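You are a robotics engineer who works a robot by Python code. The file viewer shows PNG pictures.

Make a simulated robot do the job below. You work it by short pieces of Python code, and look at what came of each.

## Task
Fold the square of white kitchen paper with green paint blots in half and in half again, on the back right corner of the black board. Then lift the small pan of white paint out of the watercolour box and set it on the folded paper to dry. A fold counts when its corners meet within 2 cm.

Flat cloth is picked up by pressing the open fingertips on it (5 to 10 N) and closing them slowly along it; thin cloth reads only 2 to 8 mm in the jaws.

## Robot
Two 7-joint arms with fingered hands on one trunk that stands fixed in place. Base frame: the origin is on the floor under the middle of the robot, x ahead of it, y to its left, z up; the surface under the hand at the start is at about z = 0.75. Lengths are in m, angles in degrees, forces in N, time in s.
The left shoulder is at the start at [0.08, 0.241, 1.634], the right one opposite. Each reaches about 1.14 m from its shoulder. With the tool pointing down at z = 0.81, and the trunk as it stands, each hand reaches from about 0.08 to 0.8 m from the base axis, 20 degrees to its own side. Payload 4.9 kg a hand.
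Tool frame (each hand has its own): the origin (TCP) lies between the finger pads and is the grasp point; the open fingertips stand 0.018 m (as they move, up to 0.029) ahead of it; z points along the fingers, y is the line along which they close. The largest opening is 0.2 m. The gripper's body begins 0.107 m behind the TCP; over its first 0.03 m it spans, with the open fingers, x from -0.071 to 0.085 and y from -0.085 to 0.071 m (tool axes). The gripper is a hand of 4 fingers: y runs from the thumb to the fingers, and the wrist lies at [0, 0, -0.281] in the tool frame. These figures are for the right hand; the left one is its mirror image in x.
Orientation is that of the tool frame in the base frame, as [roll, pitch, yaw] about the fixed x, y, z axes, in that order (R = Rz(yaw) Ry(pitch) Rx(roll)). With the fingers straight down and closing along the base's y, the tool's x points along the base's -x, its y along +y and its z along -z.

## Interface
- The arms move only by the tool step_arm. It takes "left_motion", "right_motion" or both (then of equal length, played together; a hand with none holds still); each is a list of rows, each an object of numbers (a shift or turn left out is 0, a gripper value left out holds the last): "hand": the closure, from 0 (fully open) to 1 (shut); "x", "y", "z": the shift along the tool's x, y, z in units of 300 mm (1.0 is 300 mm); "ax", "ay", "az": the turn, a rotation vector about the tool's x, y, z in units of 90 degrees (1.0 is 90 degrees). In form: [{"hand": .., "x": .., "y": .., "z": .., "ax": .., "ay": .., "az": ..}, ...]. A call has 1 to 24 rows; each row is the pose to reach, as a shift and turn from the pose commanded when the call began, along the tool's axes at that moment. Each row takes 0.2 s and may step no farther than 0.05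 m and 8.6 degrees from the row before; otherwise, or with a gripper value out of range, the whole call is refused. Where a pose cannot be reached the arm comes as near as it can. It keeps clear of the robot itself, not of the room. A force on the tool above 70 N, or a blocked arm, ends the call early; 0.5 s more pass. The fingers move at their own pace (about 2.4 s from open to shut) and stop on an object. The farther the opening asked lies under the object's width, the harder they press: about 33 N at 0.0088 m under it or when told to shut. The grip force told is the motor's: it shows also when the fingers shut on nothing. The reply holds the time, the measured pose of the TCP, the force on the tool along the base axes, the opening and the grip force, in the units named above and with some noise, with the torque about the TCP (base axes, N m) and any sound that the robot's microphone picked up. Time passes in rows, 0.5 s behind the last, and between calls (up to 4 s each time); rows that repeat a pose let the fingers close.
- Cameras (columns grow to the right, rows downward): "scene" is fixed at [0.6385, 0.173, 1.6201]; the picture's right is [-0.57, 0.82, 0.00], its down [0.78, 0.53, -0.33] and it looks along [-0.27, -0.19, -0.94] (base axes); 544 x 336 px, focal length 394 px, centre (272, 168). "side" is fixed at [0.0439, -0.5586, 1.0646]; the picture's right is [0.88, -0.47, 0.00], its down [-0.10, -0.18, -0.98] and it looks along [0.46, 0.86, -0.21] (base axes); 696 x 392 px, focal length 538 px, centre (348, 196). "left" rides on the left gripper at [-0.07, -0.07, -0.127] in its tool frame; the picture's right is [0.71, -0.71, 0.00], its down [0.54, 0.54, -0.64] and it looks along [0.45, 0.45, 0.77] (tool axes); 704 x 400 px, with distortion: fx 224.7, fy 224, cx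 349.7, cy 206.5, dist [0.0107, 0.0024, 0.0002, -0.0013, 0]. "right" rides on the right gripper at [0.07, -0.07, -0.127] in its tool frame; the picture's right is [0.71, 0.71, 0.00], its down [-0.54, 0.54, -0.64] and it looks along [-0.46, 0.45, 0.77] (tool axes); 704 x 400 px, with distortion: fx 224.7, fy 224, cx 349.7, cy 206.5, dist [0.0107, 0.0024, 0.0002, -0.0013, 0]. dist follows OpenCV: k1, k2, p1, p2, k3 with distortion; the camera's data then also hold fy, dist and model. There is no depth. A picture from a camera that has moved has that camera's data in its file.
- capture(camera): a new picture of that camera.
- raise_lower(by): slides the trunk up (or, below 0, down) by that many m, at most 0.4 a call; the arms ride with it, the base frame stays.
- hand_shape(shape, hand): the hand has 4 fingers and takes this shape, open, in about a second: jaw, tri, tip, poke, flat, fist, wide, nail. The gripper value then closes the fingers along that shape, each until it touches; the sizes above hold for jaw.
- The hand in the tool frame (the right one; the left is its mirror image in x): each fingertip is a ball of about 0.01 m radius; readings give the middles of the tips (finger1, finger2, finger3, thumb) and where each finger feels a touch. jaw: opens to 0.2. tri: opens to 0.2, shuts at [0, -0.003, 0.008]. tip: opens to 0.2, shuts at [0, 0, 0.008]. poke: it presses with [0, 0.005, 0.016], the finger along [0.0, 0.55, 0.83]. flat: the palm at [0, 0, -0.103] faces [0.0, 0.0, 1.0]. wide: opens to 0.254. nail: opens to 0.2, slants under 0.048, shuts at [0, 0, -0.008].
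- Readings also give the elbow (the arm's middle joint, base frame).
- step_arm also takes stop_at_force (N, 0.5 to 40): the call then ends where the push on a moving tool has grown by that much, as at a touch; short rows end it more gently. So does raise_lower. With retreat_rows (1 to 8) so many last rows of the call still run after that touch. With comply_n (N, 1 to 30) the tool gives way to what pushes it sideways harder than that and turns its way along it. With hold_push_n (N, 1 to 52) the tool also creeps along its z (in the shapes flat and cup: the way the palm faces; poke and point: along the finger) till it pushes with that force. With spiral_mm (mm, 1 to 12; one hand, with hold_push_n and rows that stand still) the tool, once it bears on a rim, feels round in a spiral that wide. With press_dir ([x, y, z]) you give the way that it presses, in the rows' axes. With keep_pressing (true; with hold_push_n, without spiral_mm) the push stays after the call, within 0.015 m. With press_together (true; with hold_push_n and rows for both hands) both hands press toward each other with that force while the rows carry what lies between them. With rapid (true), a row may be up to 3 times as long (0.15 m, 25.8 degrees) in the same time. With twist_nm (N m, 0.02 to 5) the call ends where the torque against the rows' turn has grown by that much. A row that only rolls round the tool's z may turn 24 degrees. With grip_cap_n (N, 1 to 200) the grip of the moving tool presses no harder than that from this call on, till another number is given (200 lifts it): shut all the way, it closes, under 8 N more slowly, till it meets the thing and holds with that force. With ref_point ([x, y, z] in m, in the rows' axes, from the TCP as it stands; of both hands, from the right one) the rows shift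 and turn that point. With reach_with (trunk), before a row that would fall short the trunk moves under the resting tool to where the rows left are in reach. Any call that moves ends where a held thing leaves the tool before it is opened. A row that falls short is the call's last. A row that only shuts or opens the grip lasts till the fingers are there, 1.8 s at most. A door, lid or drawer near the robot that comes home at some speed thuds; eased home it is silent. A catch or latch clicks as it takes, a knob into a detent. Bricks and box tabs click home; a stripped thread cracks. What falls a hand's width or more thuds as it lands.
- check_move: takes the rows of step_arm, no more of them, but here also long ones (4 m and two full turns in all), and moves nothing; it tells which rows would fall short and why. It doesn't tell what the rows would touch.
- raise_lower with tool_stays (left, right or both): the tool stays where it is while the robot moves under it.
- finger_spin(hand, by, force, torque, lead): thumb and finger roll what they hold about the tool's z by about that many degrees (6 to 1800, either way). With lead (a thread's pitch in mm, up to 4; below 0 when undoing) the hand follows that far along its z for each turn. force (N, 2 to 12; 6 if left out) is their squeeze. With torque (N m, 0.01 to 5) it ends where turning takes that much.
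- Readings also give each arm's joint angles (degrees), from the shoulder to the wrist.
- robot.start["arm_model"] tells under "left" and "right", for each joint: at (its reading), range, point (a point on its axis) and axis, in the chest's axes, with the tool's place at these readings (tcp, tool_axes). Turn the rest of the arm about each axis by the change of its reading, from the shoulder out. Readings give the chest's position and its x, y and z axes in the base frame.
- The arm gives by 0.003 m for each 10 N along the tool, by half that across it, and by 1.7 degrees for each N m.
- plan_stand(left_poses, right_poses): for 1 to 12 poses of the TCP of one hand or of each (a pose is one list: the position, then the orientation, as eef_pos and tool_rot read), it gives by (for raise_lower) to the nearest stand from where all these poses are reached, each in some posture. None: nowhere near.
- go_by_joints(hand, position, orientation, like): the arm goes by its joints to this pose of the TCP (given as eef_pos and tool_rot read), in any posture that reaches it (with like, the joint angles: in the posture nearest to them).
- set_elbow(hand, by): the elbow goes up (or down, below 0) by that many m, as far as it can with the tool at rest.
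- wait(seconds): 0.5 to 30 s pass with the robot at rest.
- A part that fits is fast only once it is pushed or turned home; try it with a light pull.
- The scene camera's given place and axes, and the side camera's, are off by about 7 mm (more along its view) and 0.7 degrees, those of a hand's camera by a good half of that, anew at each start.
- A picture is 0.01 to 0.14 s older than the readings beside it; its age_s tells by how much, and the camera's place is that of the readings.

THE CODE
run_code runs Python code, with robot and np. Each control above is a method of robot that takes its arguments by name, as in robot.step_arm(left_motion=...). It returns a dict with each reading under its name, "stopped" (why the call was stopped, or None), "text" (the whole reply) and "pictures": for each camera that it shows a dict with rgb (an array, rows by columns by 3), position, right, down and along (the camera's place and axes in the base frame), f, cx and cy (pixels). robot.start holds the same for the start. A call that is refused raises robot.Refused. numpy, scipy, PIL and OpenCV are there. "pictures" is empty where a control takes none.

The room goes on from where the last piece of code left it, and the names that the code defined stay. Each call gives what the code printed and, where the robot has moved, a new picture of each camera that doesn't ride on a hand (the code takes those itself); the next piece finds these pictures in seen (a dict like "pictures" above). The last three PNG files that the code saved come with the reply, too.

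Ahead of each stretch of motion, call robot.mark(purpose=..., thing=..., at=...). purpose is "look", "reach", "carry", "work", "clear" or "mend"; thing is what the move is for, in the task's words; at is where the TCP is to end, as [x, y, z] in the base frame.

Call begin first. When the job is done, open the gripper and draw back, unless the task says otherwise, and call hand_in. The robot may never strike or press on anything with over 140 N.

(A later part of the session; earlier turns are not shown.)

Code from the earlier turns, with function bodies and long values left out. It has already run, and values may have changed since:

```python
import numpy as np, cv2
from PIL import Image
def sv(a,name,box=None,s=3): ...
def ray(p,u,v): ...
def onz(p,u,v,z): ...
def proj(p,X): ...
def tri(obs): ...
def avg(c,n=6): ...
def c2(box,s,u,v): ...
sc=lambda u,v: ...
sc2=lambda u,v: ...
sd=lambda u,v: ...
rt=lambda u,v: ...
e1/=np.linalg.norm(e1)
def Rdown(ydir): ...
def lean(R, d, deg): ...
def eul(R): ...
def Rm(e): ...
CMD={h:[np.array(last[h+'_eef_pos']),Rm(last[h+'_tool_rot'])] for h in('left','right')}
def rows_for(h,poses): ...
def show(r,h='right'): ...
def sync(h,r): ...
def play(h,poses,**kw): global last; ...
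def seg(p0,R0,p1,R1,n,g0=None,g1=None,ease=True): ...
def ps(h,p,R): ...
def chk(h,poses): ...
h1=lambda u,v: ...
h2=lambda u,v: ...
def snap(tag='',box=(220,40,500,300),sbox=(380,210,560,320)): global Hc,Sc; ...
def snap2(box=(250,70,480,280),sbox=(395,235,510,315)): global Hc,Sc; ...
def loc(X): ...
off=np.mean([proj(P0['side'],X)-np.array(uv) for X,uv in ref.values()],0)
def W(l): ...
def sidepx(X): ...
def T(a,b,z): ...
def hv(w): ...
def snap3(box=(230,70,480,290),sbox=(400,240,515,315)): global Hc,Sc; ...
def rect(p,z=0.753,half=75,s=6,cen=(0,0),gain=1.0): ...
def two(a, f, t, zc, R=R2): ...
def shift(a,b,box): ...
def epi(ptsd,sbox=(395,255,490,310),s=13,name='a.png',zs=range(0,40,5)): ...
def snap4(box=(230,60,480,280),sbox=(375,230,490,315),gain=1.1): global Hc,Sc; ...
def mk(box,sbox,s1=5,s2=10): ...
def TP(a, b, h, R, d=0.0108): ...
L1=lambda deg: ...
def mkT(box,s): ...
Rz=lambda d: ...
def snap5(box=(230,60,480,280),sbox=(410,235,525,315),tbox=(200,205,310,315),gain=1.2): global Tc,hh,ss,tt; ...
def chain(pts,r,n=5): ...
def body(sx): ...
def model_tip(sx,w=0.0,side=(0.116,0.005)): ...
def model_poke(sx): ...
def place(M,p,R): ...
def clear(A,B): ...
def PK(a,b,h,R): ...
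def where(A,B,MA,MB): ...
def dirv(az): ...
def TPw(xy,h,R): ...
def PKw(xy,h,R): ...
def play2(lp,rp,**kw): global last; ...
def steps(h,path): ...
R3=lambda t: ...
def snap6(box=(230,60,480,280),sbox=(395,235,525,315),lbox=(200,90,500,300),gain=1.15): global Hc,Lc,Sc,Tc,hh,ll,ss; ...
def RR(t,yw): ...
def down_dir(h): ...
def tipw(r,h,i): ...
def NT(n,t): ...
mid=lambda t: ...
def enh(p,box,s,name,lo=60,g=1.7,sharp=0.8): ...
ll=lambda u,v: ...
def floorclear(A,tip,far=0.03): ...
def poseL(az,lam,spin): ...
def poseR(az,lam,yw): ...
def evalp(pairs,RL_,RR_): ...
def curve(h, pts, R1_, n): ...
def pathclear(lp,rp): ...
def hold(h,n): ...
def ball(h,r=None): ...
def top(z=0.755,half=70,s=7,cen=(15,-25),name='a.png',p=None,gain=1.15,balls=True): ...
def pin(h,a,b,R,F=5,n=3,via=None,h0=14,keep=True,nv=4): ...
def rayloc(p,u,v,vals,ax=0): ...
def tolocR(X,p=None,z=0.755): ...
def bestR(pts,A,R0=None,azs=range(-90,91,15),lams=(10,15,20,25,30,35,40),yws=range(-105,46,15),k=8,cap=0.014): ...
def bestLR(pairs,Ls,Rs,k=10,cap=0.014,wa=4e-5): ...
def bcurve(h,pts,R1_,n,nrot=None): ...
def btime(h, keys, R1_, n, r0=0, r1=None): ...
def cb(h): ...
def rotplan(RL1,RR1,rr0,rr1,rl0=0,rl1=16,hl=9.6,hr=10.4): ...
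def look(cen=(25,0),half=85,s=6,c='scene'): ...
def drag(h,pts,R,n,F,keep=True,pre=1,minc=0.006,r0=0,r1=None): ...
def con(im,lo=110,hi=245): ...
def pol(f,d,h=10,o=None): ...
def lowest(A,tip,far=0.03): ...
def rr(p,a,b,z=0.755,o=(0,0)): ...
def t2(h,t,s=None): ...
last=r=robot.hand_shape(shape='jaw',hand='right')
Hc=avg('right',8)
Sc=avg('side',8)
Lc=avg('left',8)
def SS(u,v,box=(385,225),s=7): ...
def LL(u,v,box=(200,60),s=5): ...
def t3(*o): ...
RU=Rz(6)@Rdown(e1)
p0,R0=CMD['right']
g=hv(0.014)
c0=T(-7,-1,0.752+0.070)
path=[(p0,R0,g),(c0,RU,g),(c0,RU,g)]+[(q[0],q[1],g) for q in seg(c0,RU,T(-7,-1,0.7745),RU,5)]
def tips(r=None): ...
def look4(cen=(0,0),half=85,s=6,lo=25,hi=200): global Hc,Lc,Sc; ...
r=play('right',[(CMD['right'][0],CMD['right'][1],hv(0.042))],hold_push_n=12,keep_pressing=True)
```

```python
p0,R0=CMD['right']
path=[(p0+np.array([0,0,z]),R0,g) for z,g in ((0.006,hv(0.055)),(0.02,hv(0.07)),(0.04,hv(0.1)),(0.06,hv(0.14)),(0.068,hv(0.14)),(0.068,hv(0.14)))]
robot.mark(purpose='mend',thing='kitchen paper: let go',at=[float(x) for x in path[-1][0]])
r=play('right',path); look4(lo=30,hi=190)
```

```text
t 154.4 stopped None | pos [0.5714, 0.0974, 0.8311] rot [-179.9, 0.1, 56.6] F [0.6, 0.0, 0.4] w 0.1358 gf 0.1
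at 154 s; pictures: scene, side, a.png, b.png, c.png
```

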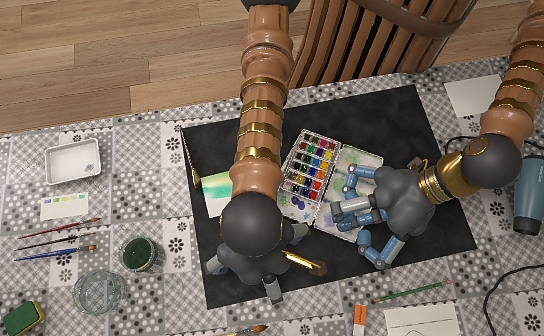

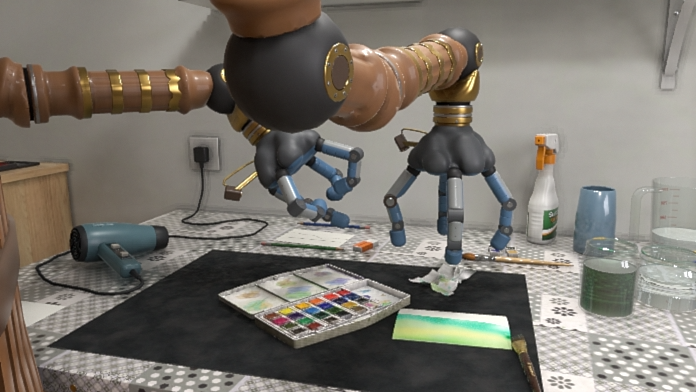

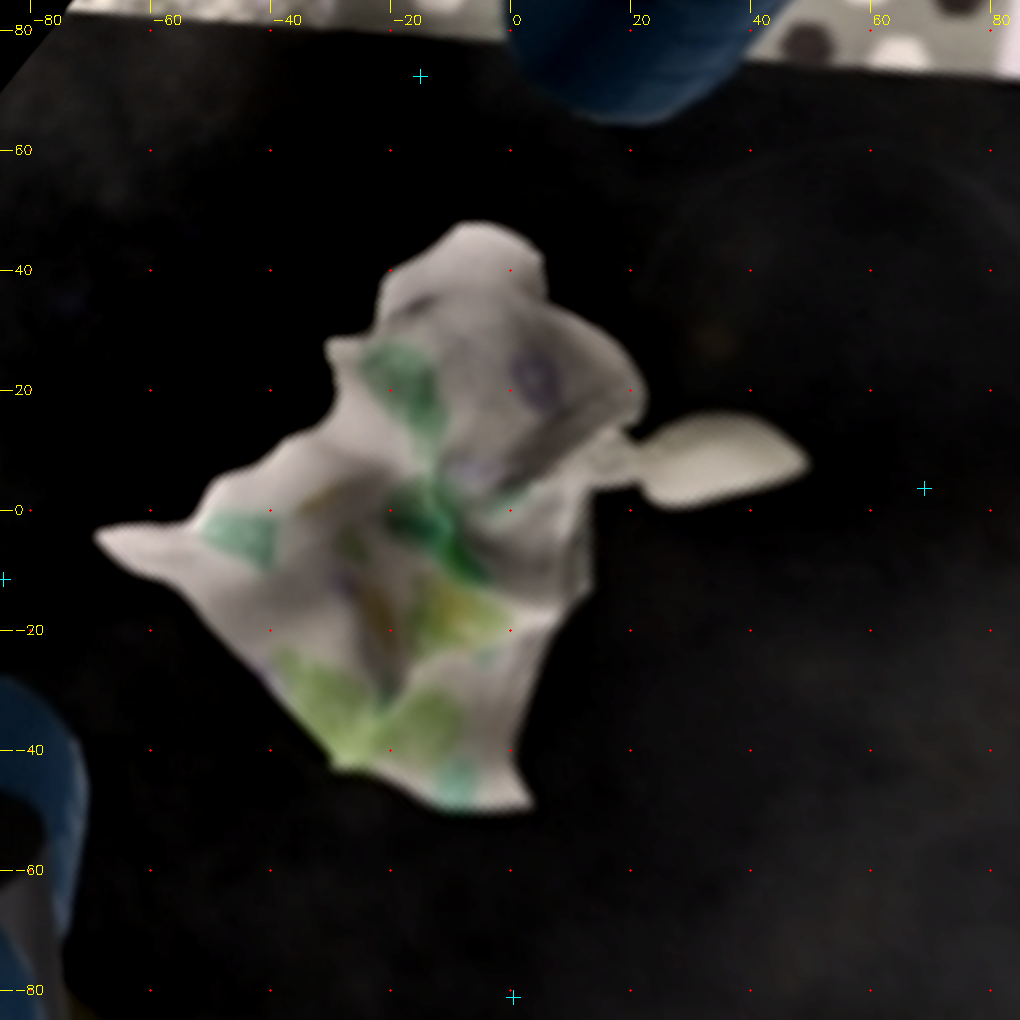

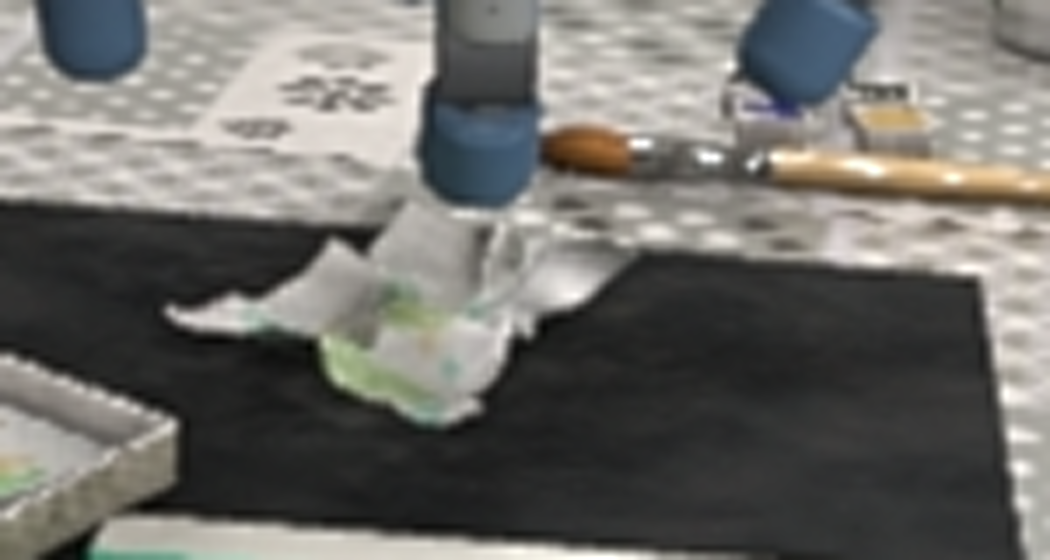

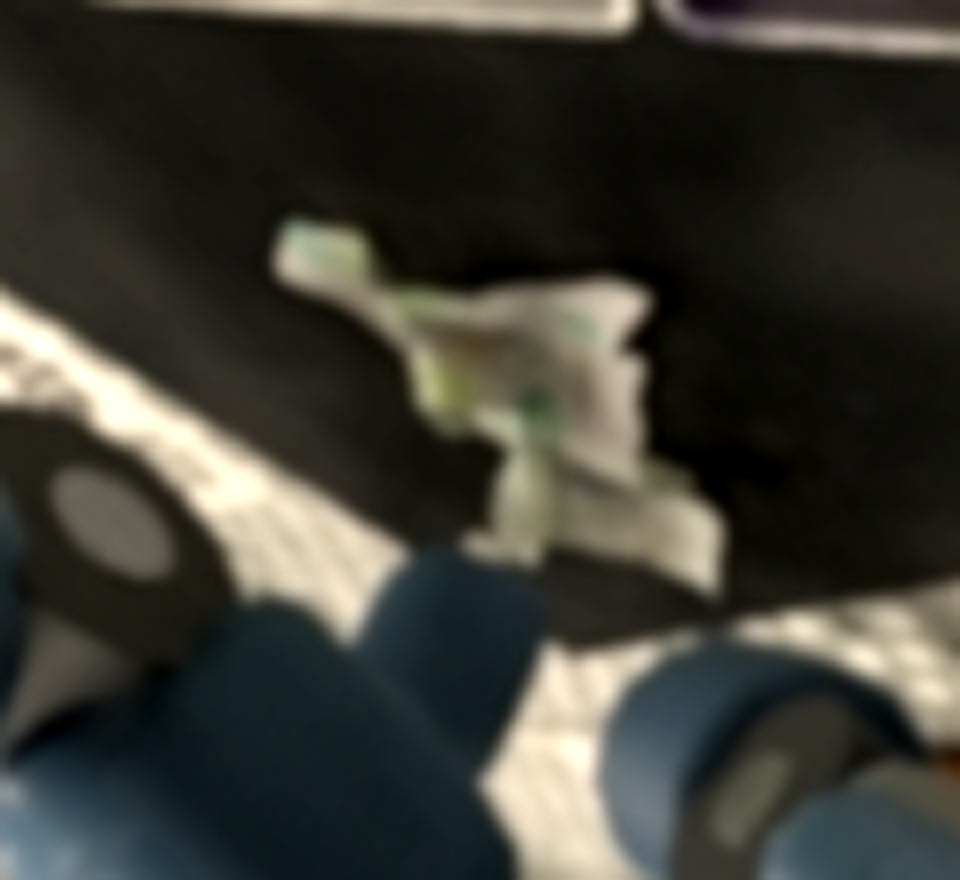

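```python
print('B',t3(rr(Hc,50,8,0.754),SS(637,250,(385,235),7)),'D',t3(rr(Hc,-69,-4,0.754),SS(165,313,(385,235),7)),'C',t3(rr(Hc,4,-49,0.754),SS(485,405,(385,235),7)))
print('neck',t3(rr(Hc,21,8,0.754),SS(535,290,(385,235),7)))
sync('right',last)
last=r=robot.hand_shape(shape='poke',hand='right');sync('right',r)
RLi=poseL(168,41,3);RRk=poseR(10,21,10)
lp=btime('left',[(4,(-110,-5,65)),(8,(-60,-5,30)),(10,(-58,-5,14))],RLi,10,0,7)
rp=btime('right',[(6,(36,6,66)),(10,(38,6,60))],RRk,10,0,6)
pc=pathclear(lp,rp);print(pc,steps('left',lp),steps('right',rp))
robot.mark(purpose='mend',thing='kitchen paper: pin one corner',at=[float(x) for x in lp[-1][0]])
if pc[0].min()>0.006 and pc[1].min()>0.003:
    r=play2(lp,rp)
    r=play('left',hold('left',3),hold_push_n=4,press_dir=down_dir('left'),keep_pressing=True);print(ball('left'),ball('right'))
    look(cen=(0,0))
```

```text
B (array([38.9, 12.3, 19.3]), [0.0001, 0.0001]) D (array([-68.9,  -4. ,   2. ]), [0.0001, 0.0001]) C (array([  4.8, -49. ,   2.1]), [0.0008, 0.0008])
neck (array([16.7,  9.8,  9.1]), [0.0006, 0.0006])
(array([0.066, 0.068, 0.07 , 0.07 , 0.066, 0.056, 0.043, 0.038, 0.036,
       0.036]), array([0.05 , 0.05 , 0.05 , 0.05 , 0.05 , 0.045, 0.036, 0.028, 0.02 ,
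       0.012])) (np.float64(0.021), np.float64(1.4)) (np.float64(0.011), np.float64(4.0))
t 158.4 stopped None | pos [0.5263, 0.1343, 0.7686] rot [139.3, 2.1, 41.1] F [0.9, -0.4, 0.3] w 0.0002 gf 0.0
t 158.4 stopped None | pos [0.6146, 0.0781, 0.8223] rot [-159.2, 0.0, 60.6] F [-0.2, 0.1, 0.2] w 0.0001 gf 0.0
t 159.5 stopped None | pos [0.5255, 0.1351, 0.7655] rot [139.3, 1.8, 41.2] F [-0.2, -0.4, 2.1] w 0.0002 gf 0.1
[-61.3041  -5.3979   9.0662] [35.7154  8.0426 62.868 ]
at 160 s; pictures: scene, side, b.png, a.png, c.png
```

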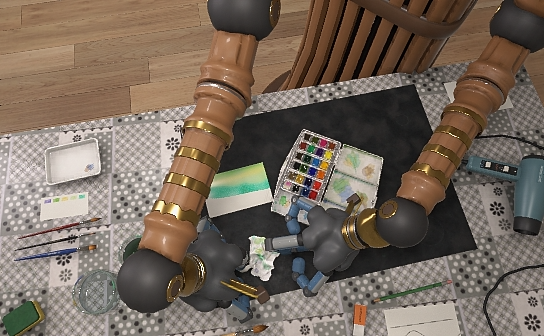

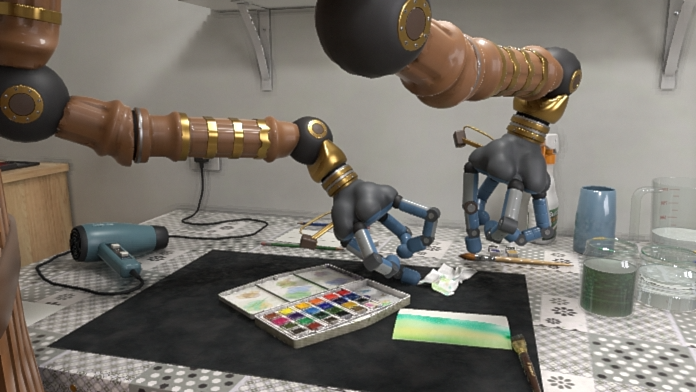

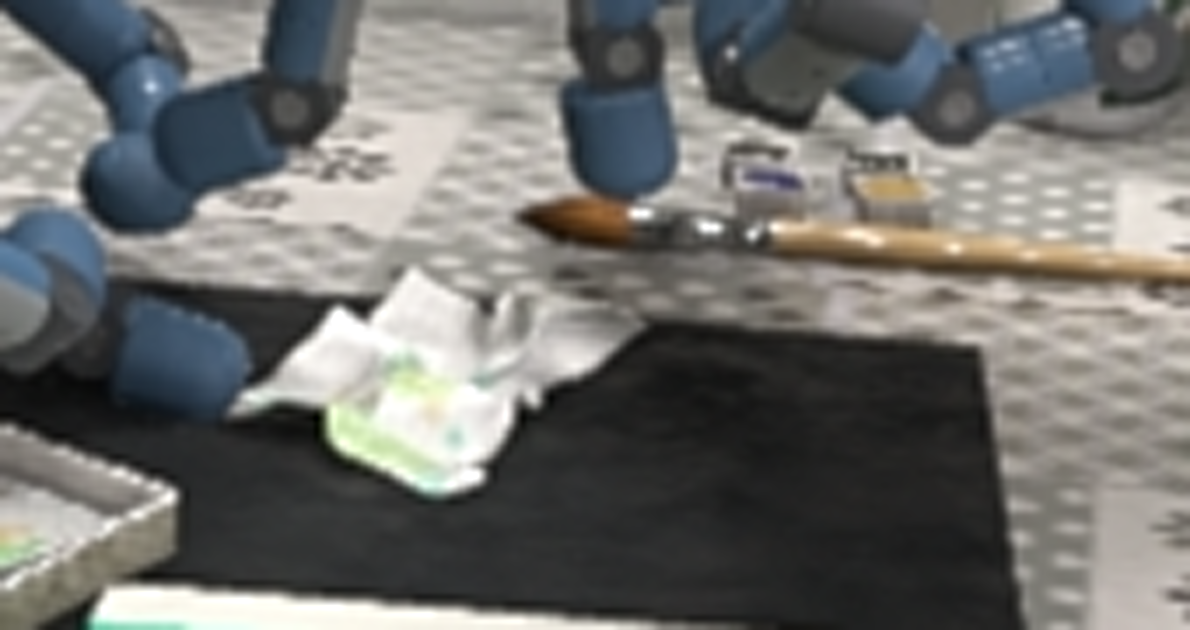

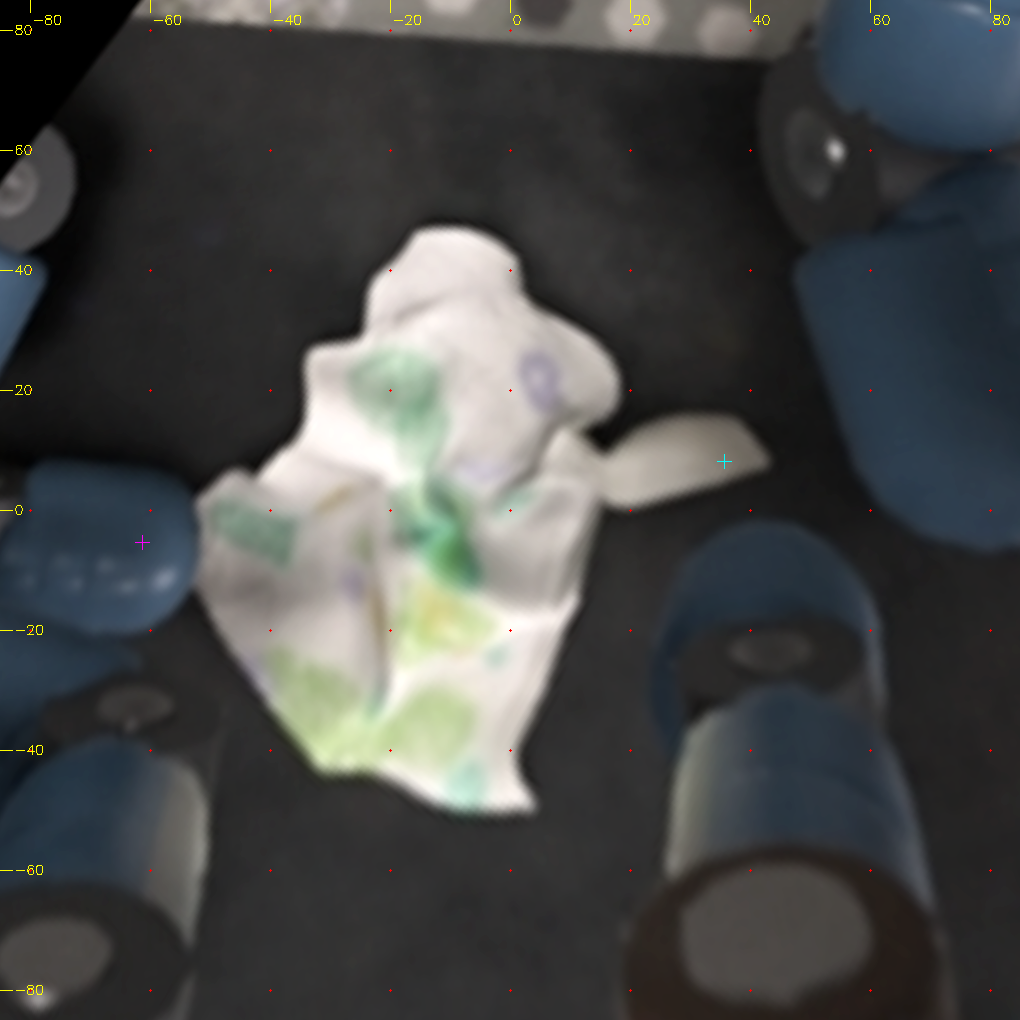

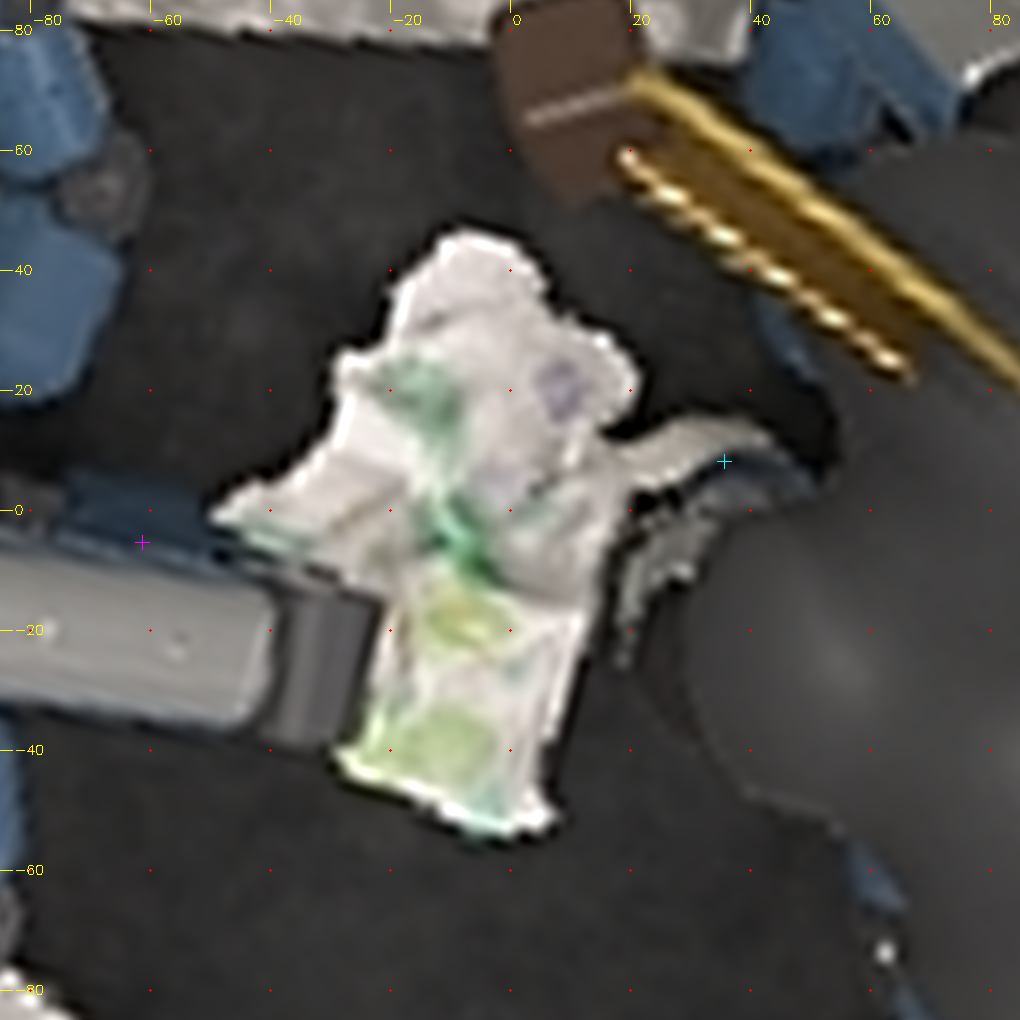

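```python
def goball(h,keys,R,n,r0=0,r1=None,minc=0.006,comp=True):
    # as btime, but corrected by the present gap between commanded and measured pose
    d=(loc(CMD[h][0])-loc(np.array(last[h+'_eef_pos']))) if comp else np.zeros(3)
    p=btime(h,[(k,np.array(q)+d) for k,q in keys],R,n,r0,r1)
    o='left' if h=='right' else 'right'
    pc=pathclear(p,hold(o,n)) if h=='left' else pathclear(hold(o,n),p);s=steps(h,p)
    print('clear',pc[0].min(),pc[1].min(),s)
    assert pc[0].min()>minc and pc[1].min()>0.001 and s[1]<8.5
    r=play(h,p);
    if 'out of reach' in r['text']: print('REACH');sync(h,r)
    print(ball('left'),ball('right'),r[o+'_ft_force']);return r
def press(h,F,n=3): 
    r=play(h,hold(h,n),hold_push_n=F,press_dir=down_dir(h),keep_pressing=True);print(ball('left'),ball('right'));return r
robot.mark(purpose='mend',thing='kitchen paper: draw out the opposite corner',at=[float(x) for x in PK(70,8,10,RRk)])
r=goball('right',[(2,(29,10,38)),(5,(29,10,12.5))],RRk,5)
r=press('right',2.5,3)
look(cen=(0,0))
```

```text
clear 0.031 0.007 (np.float64(0.014), np.float64(0.0))
t 161.0 stopped None | pos [0.6098, 0.0831, 0.7712] rot [-159.3, 0.1, 60.5] F [-0.3, 0.4, 0.0] w 0.0001 gf 0.1
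[-61.1442  -5.2813   9.2756] [28.9745  8.8545 11.868 ] [0.0, -0.9, 4.7]
t 162.3 stopped None | pos [0.6093, 0.0842, 0.7698] rot [-159.3, 0.1, 60.5] F [-1.3, 0.1, 2.7] w 0.0001 gf 0.0
[-59.7079  -4.7613  11.2175] [27.8906  9.3886 10.468 ]
at 162 s; pictures: scene, side, b.png, a.png, c.png
```

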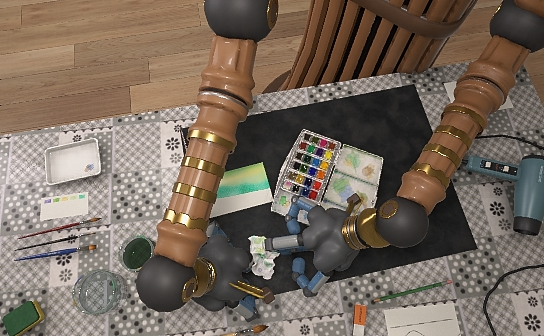

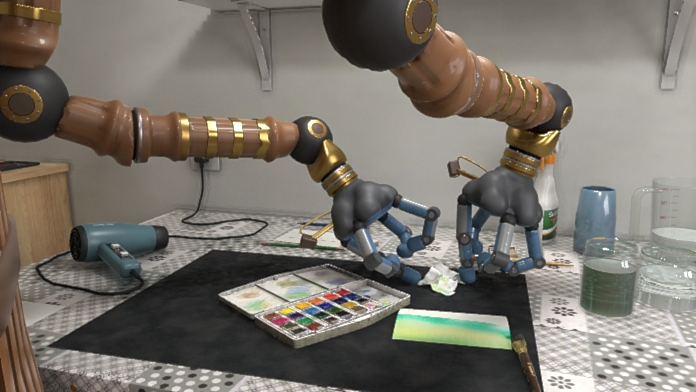

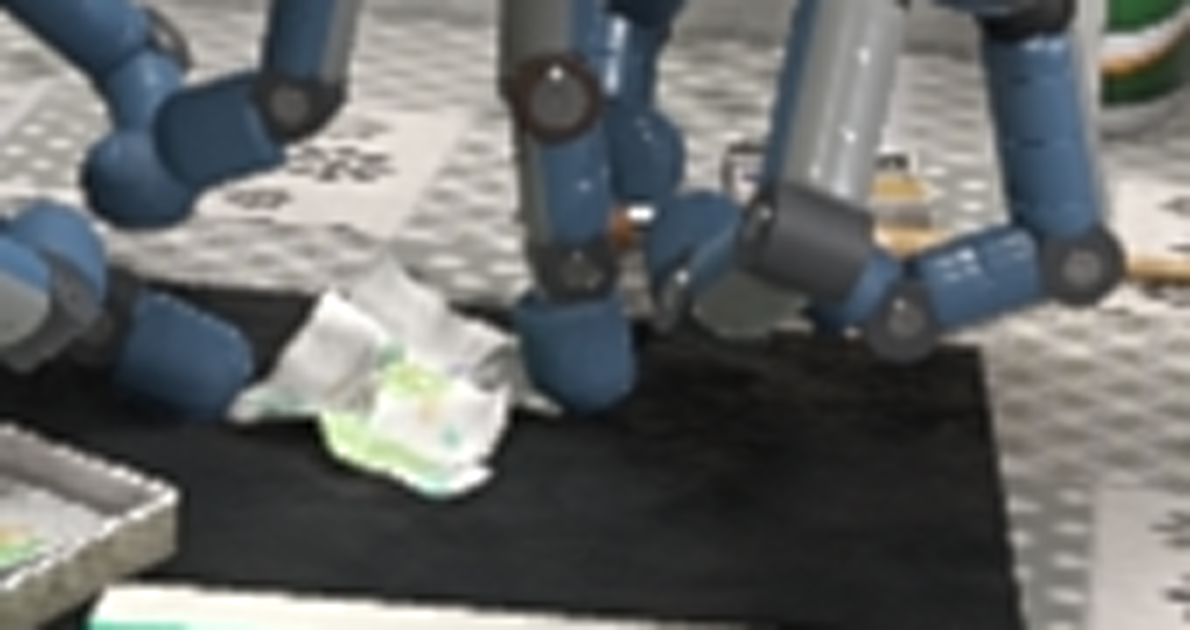

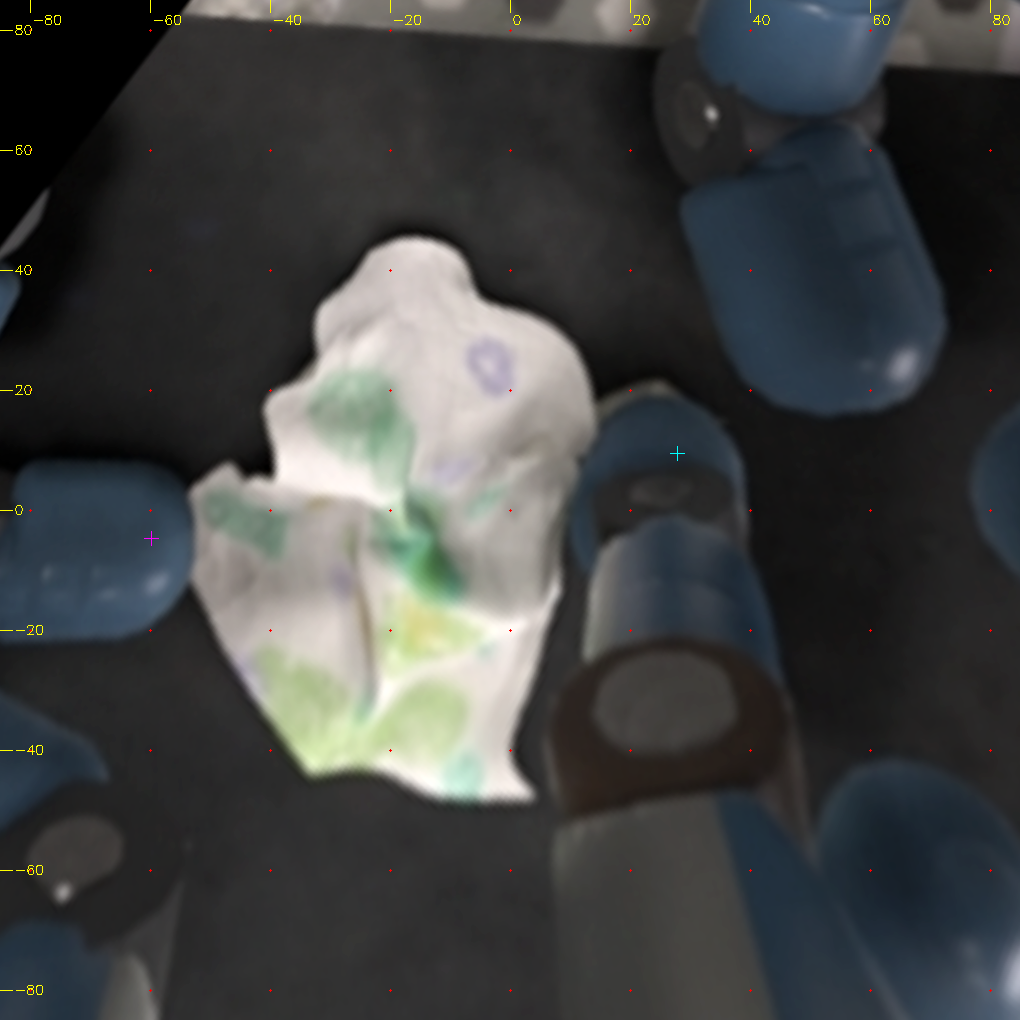

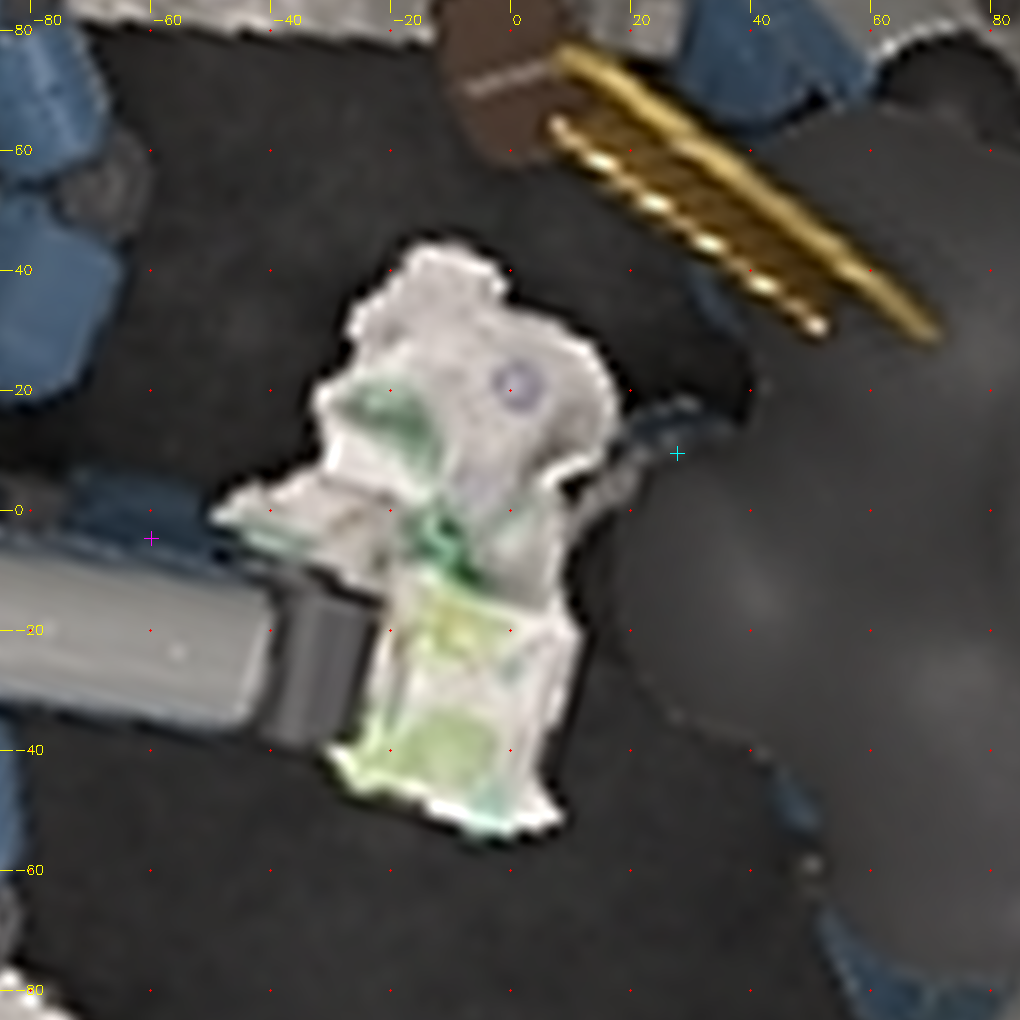

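```python
r=drag('right',[(58,7)],RRk,8,2.5,pre=0)
look(cen=(0,0))
```

```text
clear 0.034 0.007 (np.float64(0.004), np.float64(0.1))
t 164.4 stopped None | pos [0.6294, 0.0648, 0.7702] rot [-159.1, -0.2, 61.1] F [-1.2, 1.2, 2.7] w 0.0001 gf 0.1
[-59.5335  -5.4535  10.2862] [55.7053  7.125  10.8779] [0.5, -0.8, 4.3]
at 164 s; pictures: scene, side, b.png, a.png, c.png
```

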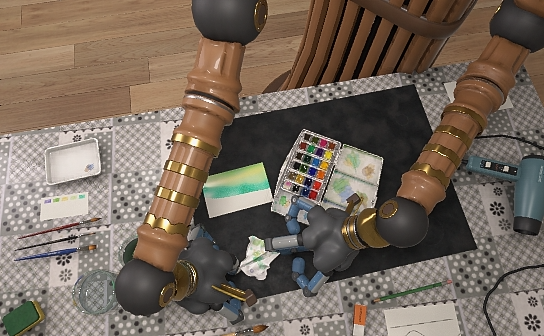

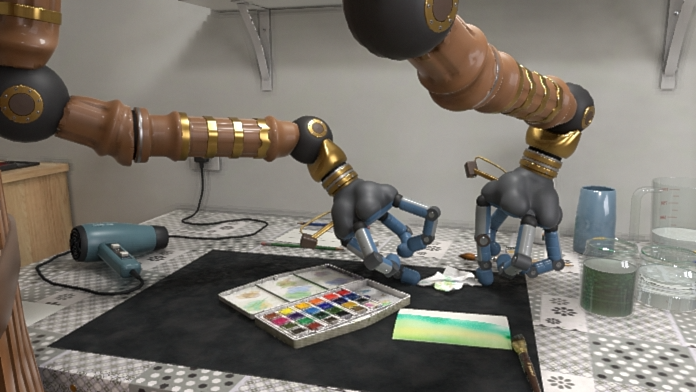

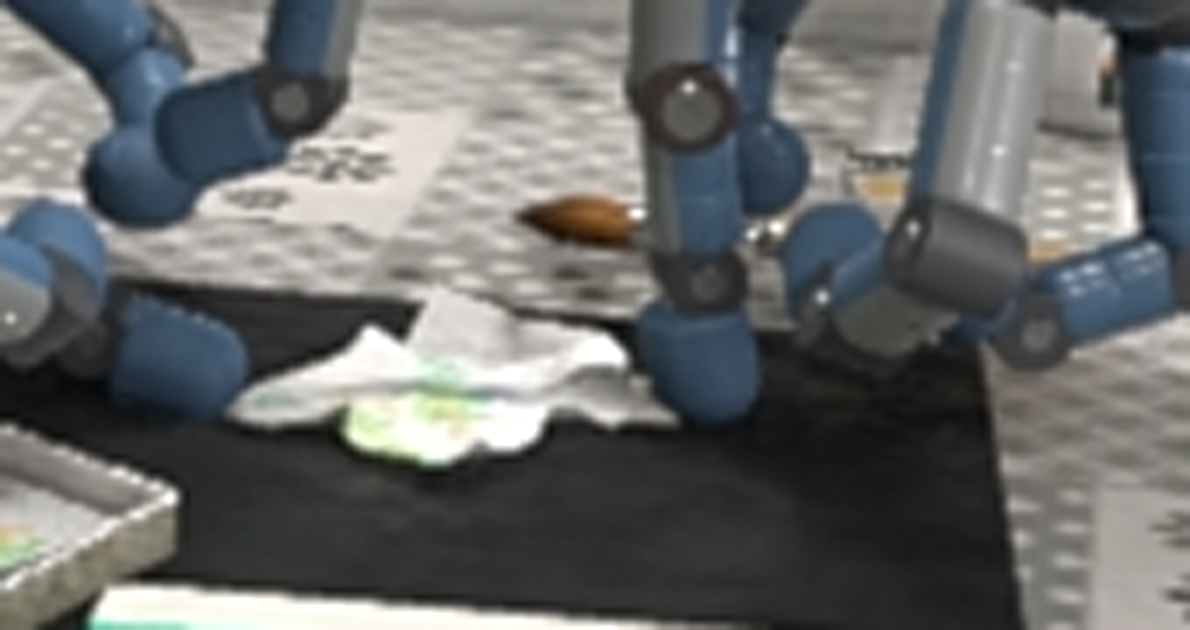

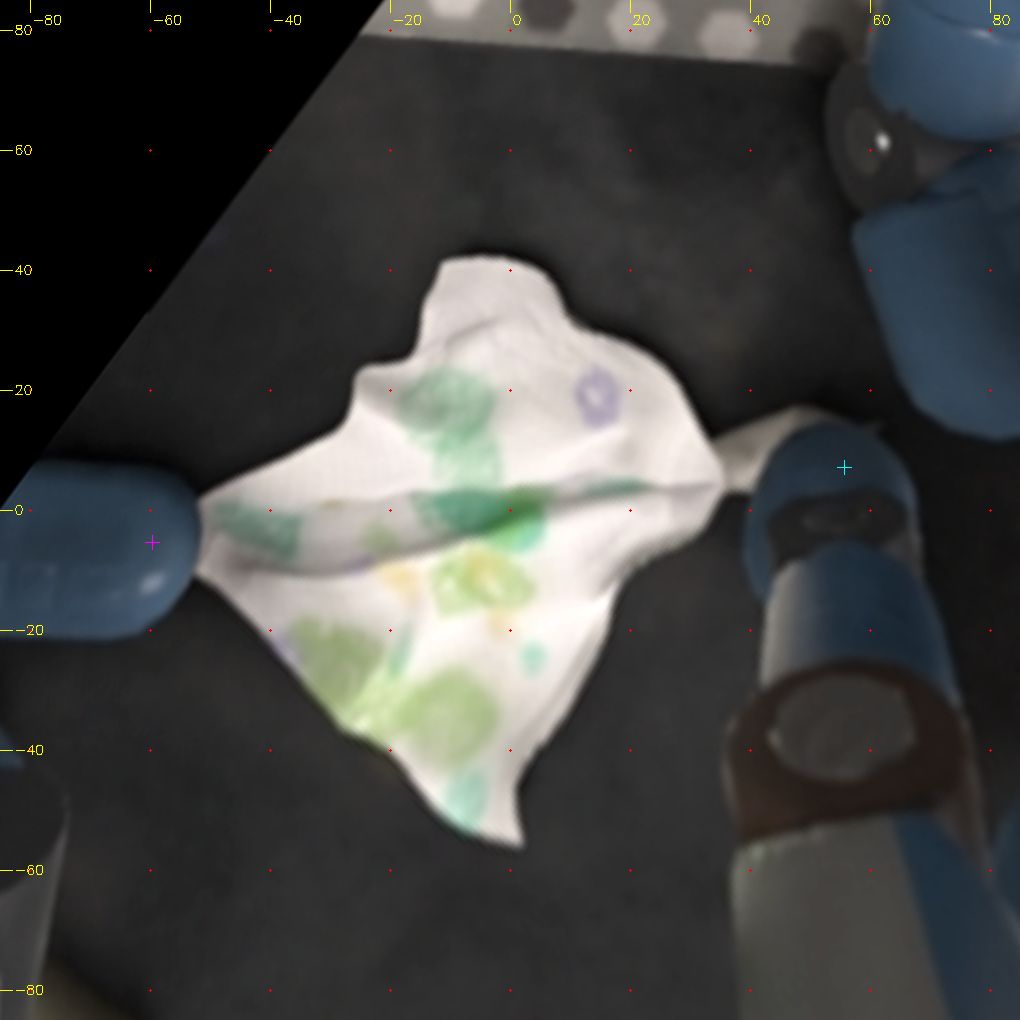

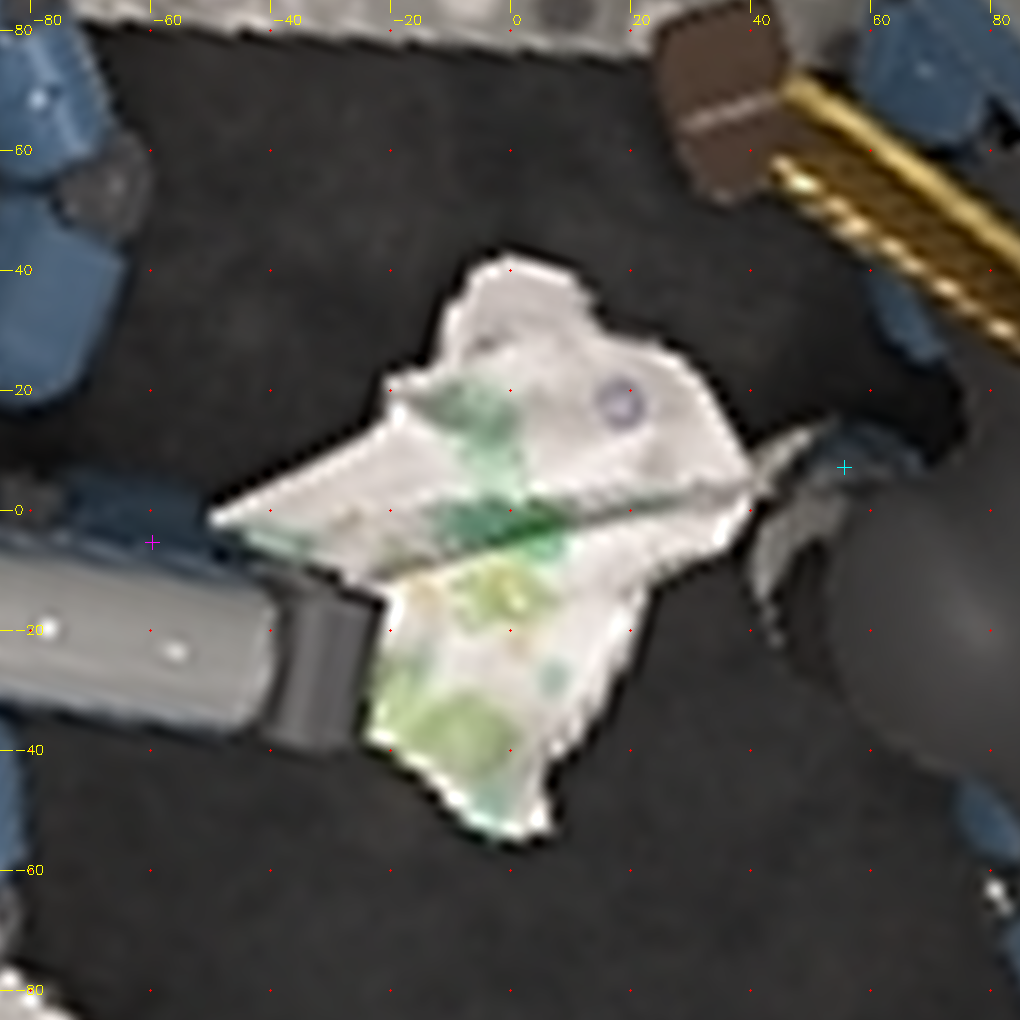

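```python
r=drag('right',[(75,7)],RRk,6,2.5,pre=0)
look(cen=(5,0))
```

```text
clear 0.061 0.007 (np.float64(0.004), np.float64(0.1))
t 166.2 stopped None | pos [0.644, 0.0522, 0.7687] rot [-158.8, -0.1, 60.4] F [-0.9, 1.1, 1.8] w 0.0001 gf 0.1
[-59.6711  -5.4304  10.2862] [74.9444  6.6442  9.3919] [0.3, -0.9, 4.3]
at 166 s; pictures: scene, side, b.png, a.png, c.png
```

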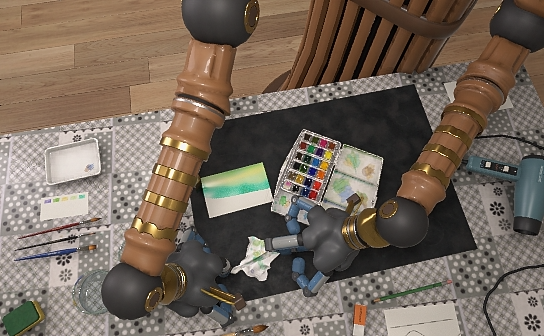

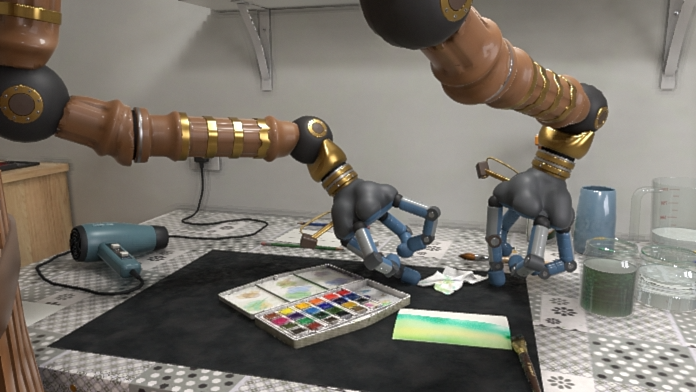

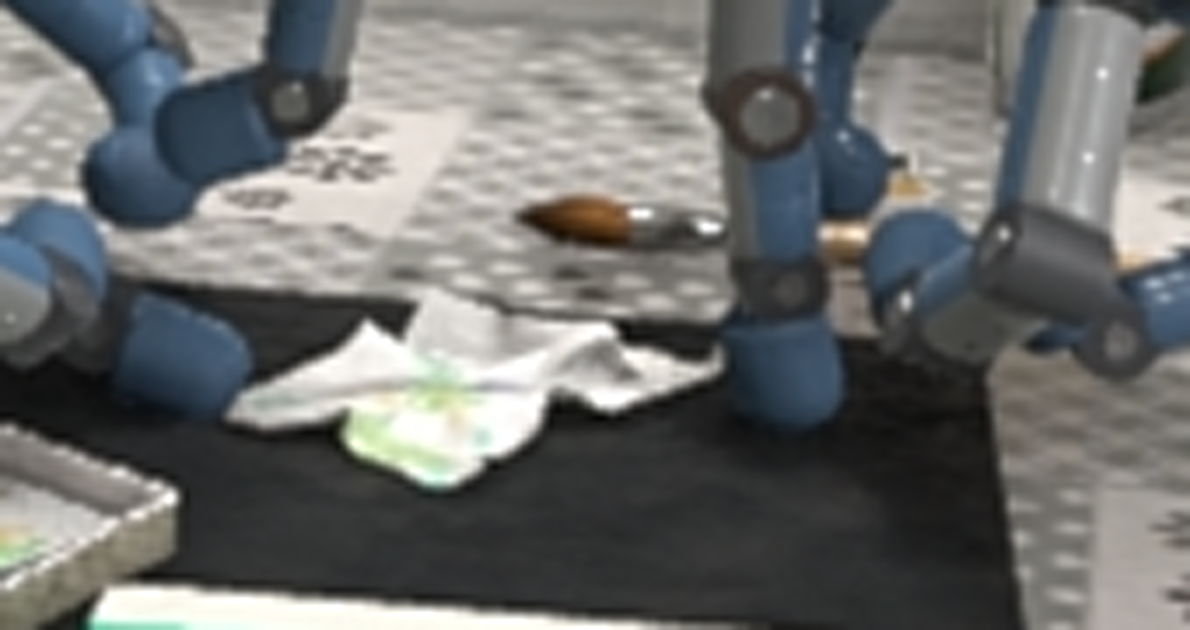

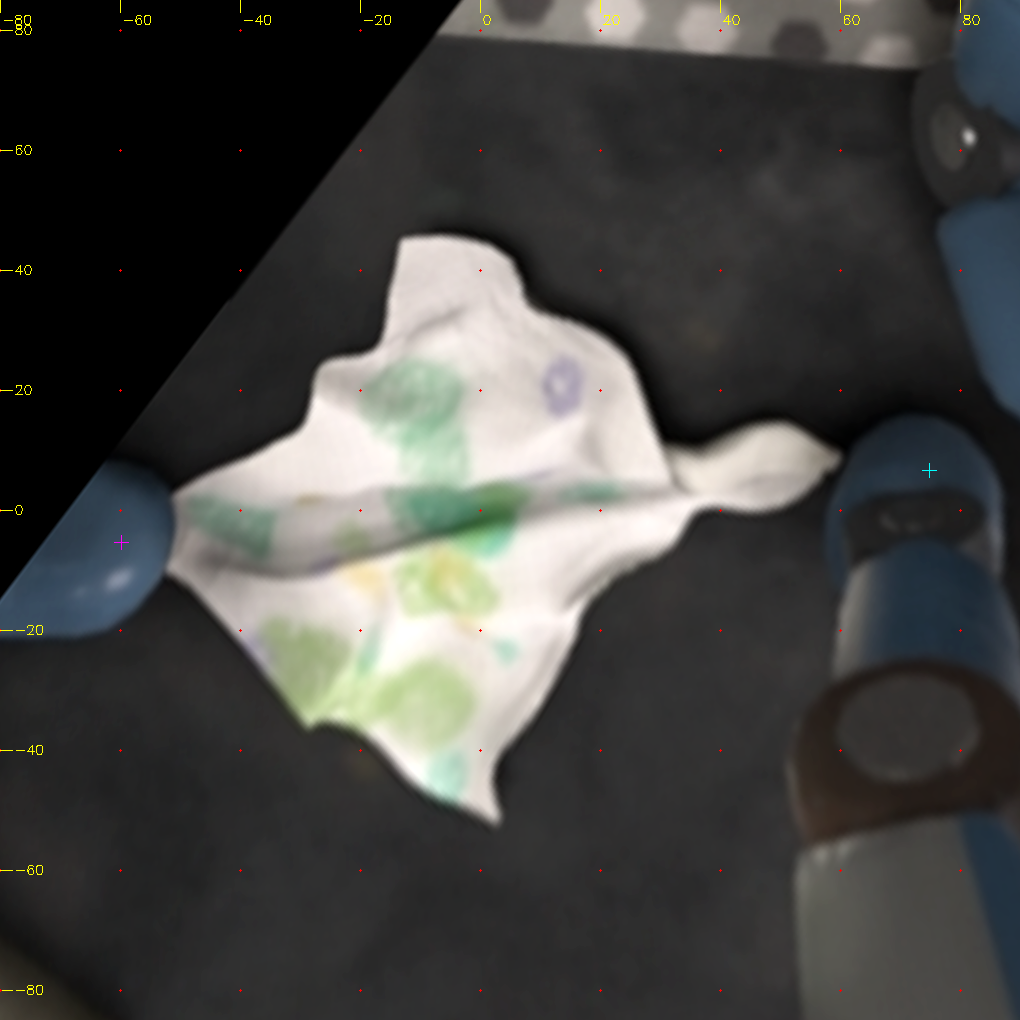

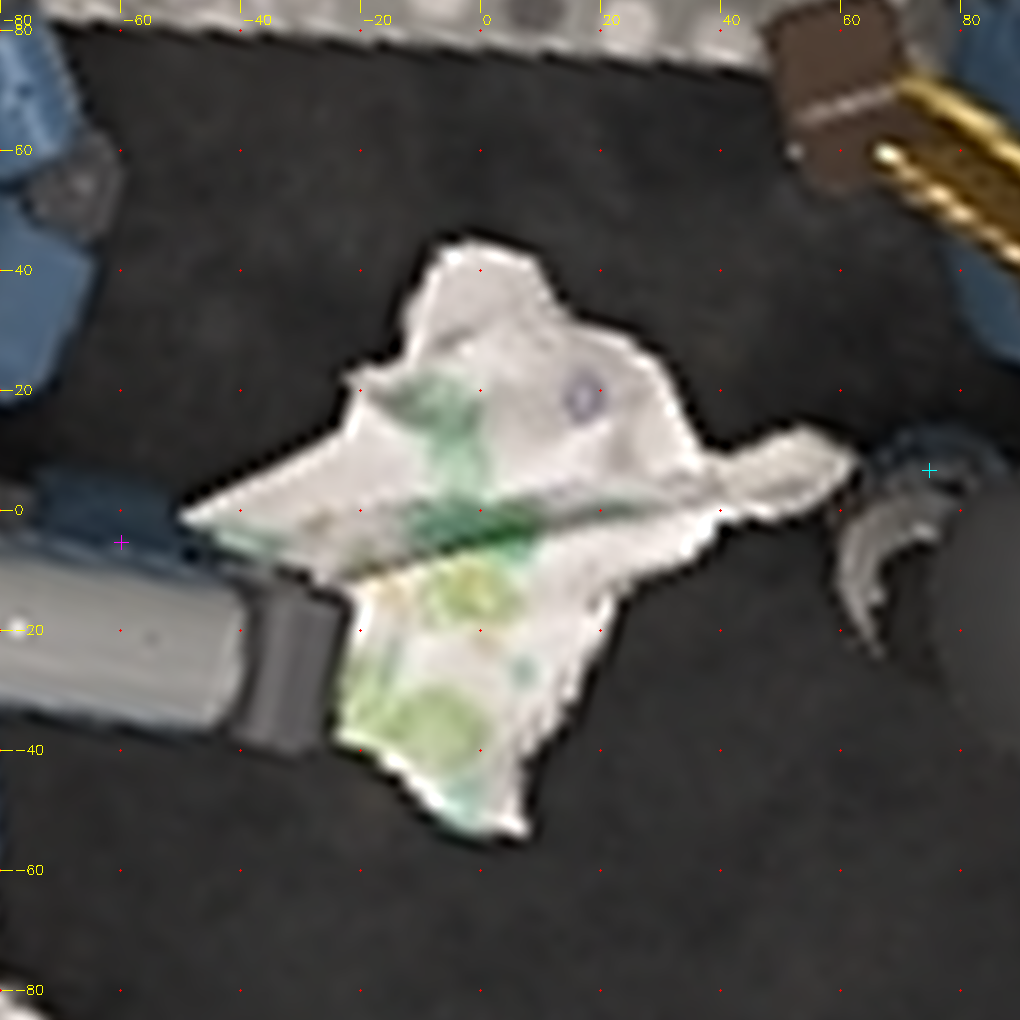

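```python
r=goball('right',[(2,(70,7,26)),(4,(50,7,30)),(7,(45,6.5,12))],RRk,7)
r=press('left',9,2)
r=press('right',6,3)
look(cen=(5,0))
```

```text
clear 0.047 0.007 (np.float64(0.011), np.float64(0.1))
t 168.1 stopped None | pos [0.618, 0.0729, 0.7717] rot [-158.9, -0.1, 60.5] F [0.2, 0.6, 0.8] w 0.0001 gf 0.0
[-59.5969  -5.3761  10.3862] [41.7269  6.1773 12.3871] [0.3, 0.5, 4.5]
t 168.9 stopped None | pos [0.5257, 0.1347, 0.7649] rot [139.2, 1.9, 41.3] F [0.1, 0.8, 5.5] w 0.0002 gf 0.0
[-60.3511  -5.46     8.6451] [43.0503  5.1931 11.4871]
t 170.0 stopped None | pos [0.6184, 0.0724, 0.77] rot [-158.9, -0.1, 60.5] F [-0.6, -2.8, 6.9] w 0.0001 gf 0.1
[-59.8742  -5.1115   9.4849] [42.3532  6.044  10.6871]
at 170 s; pictures: scene, side, b.png, a.png, c.png
```

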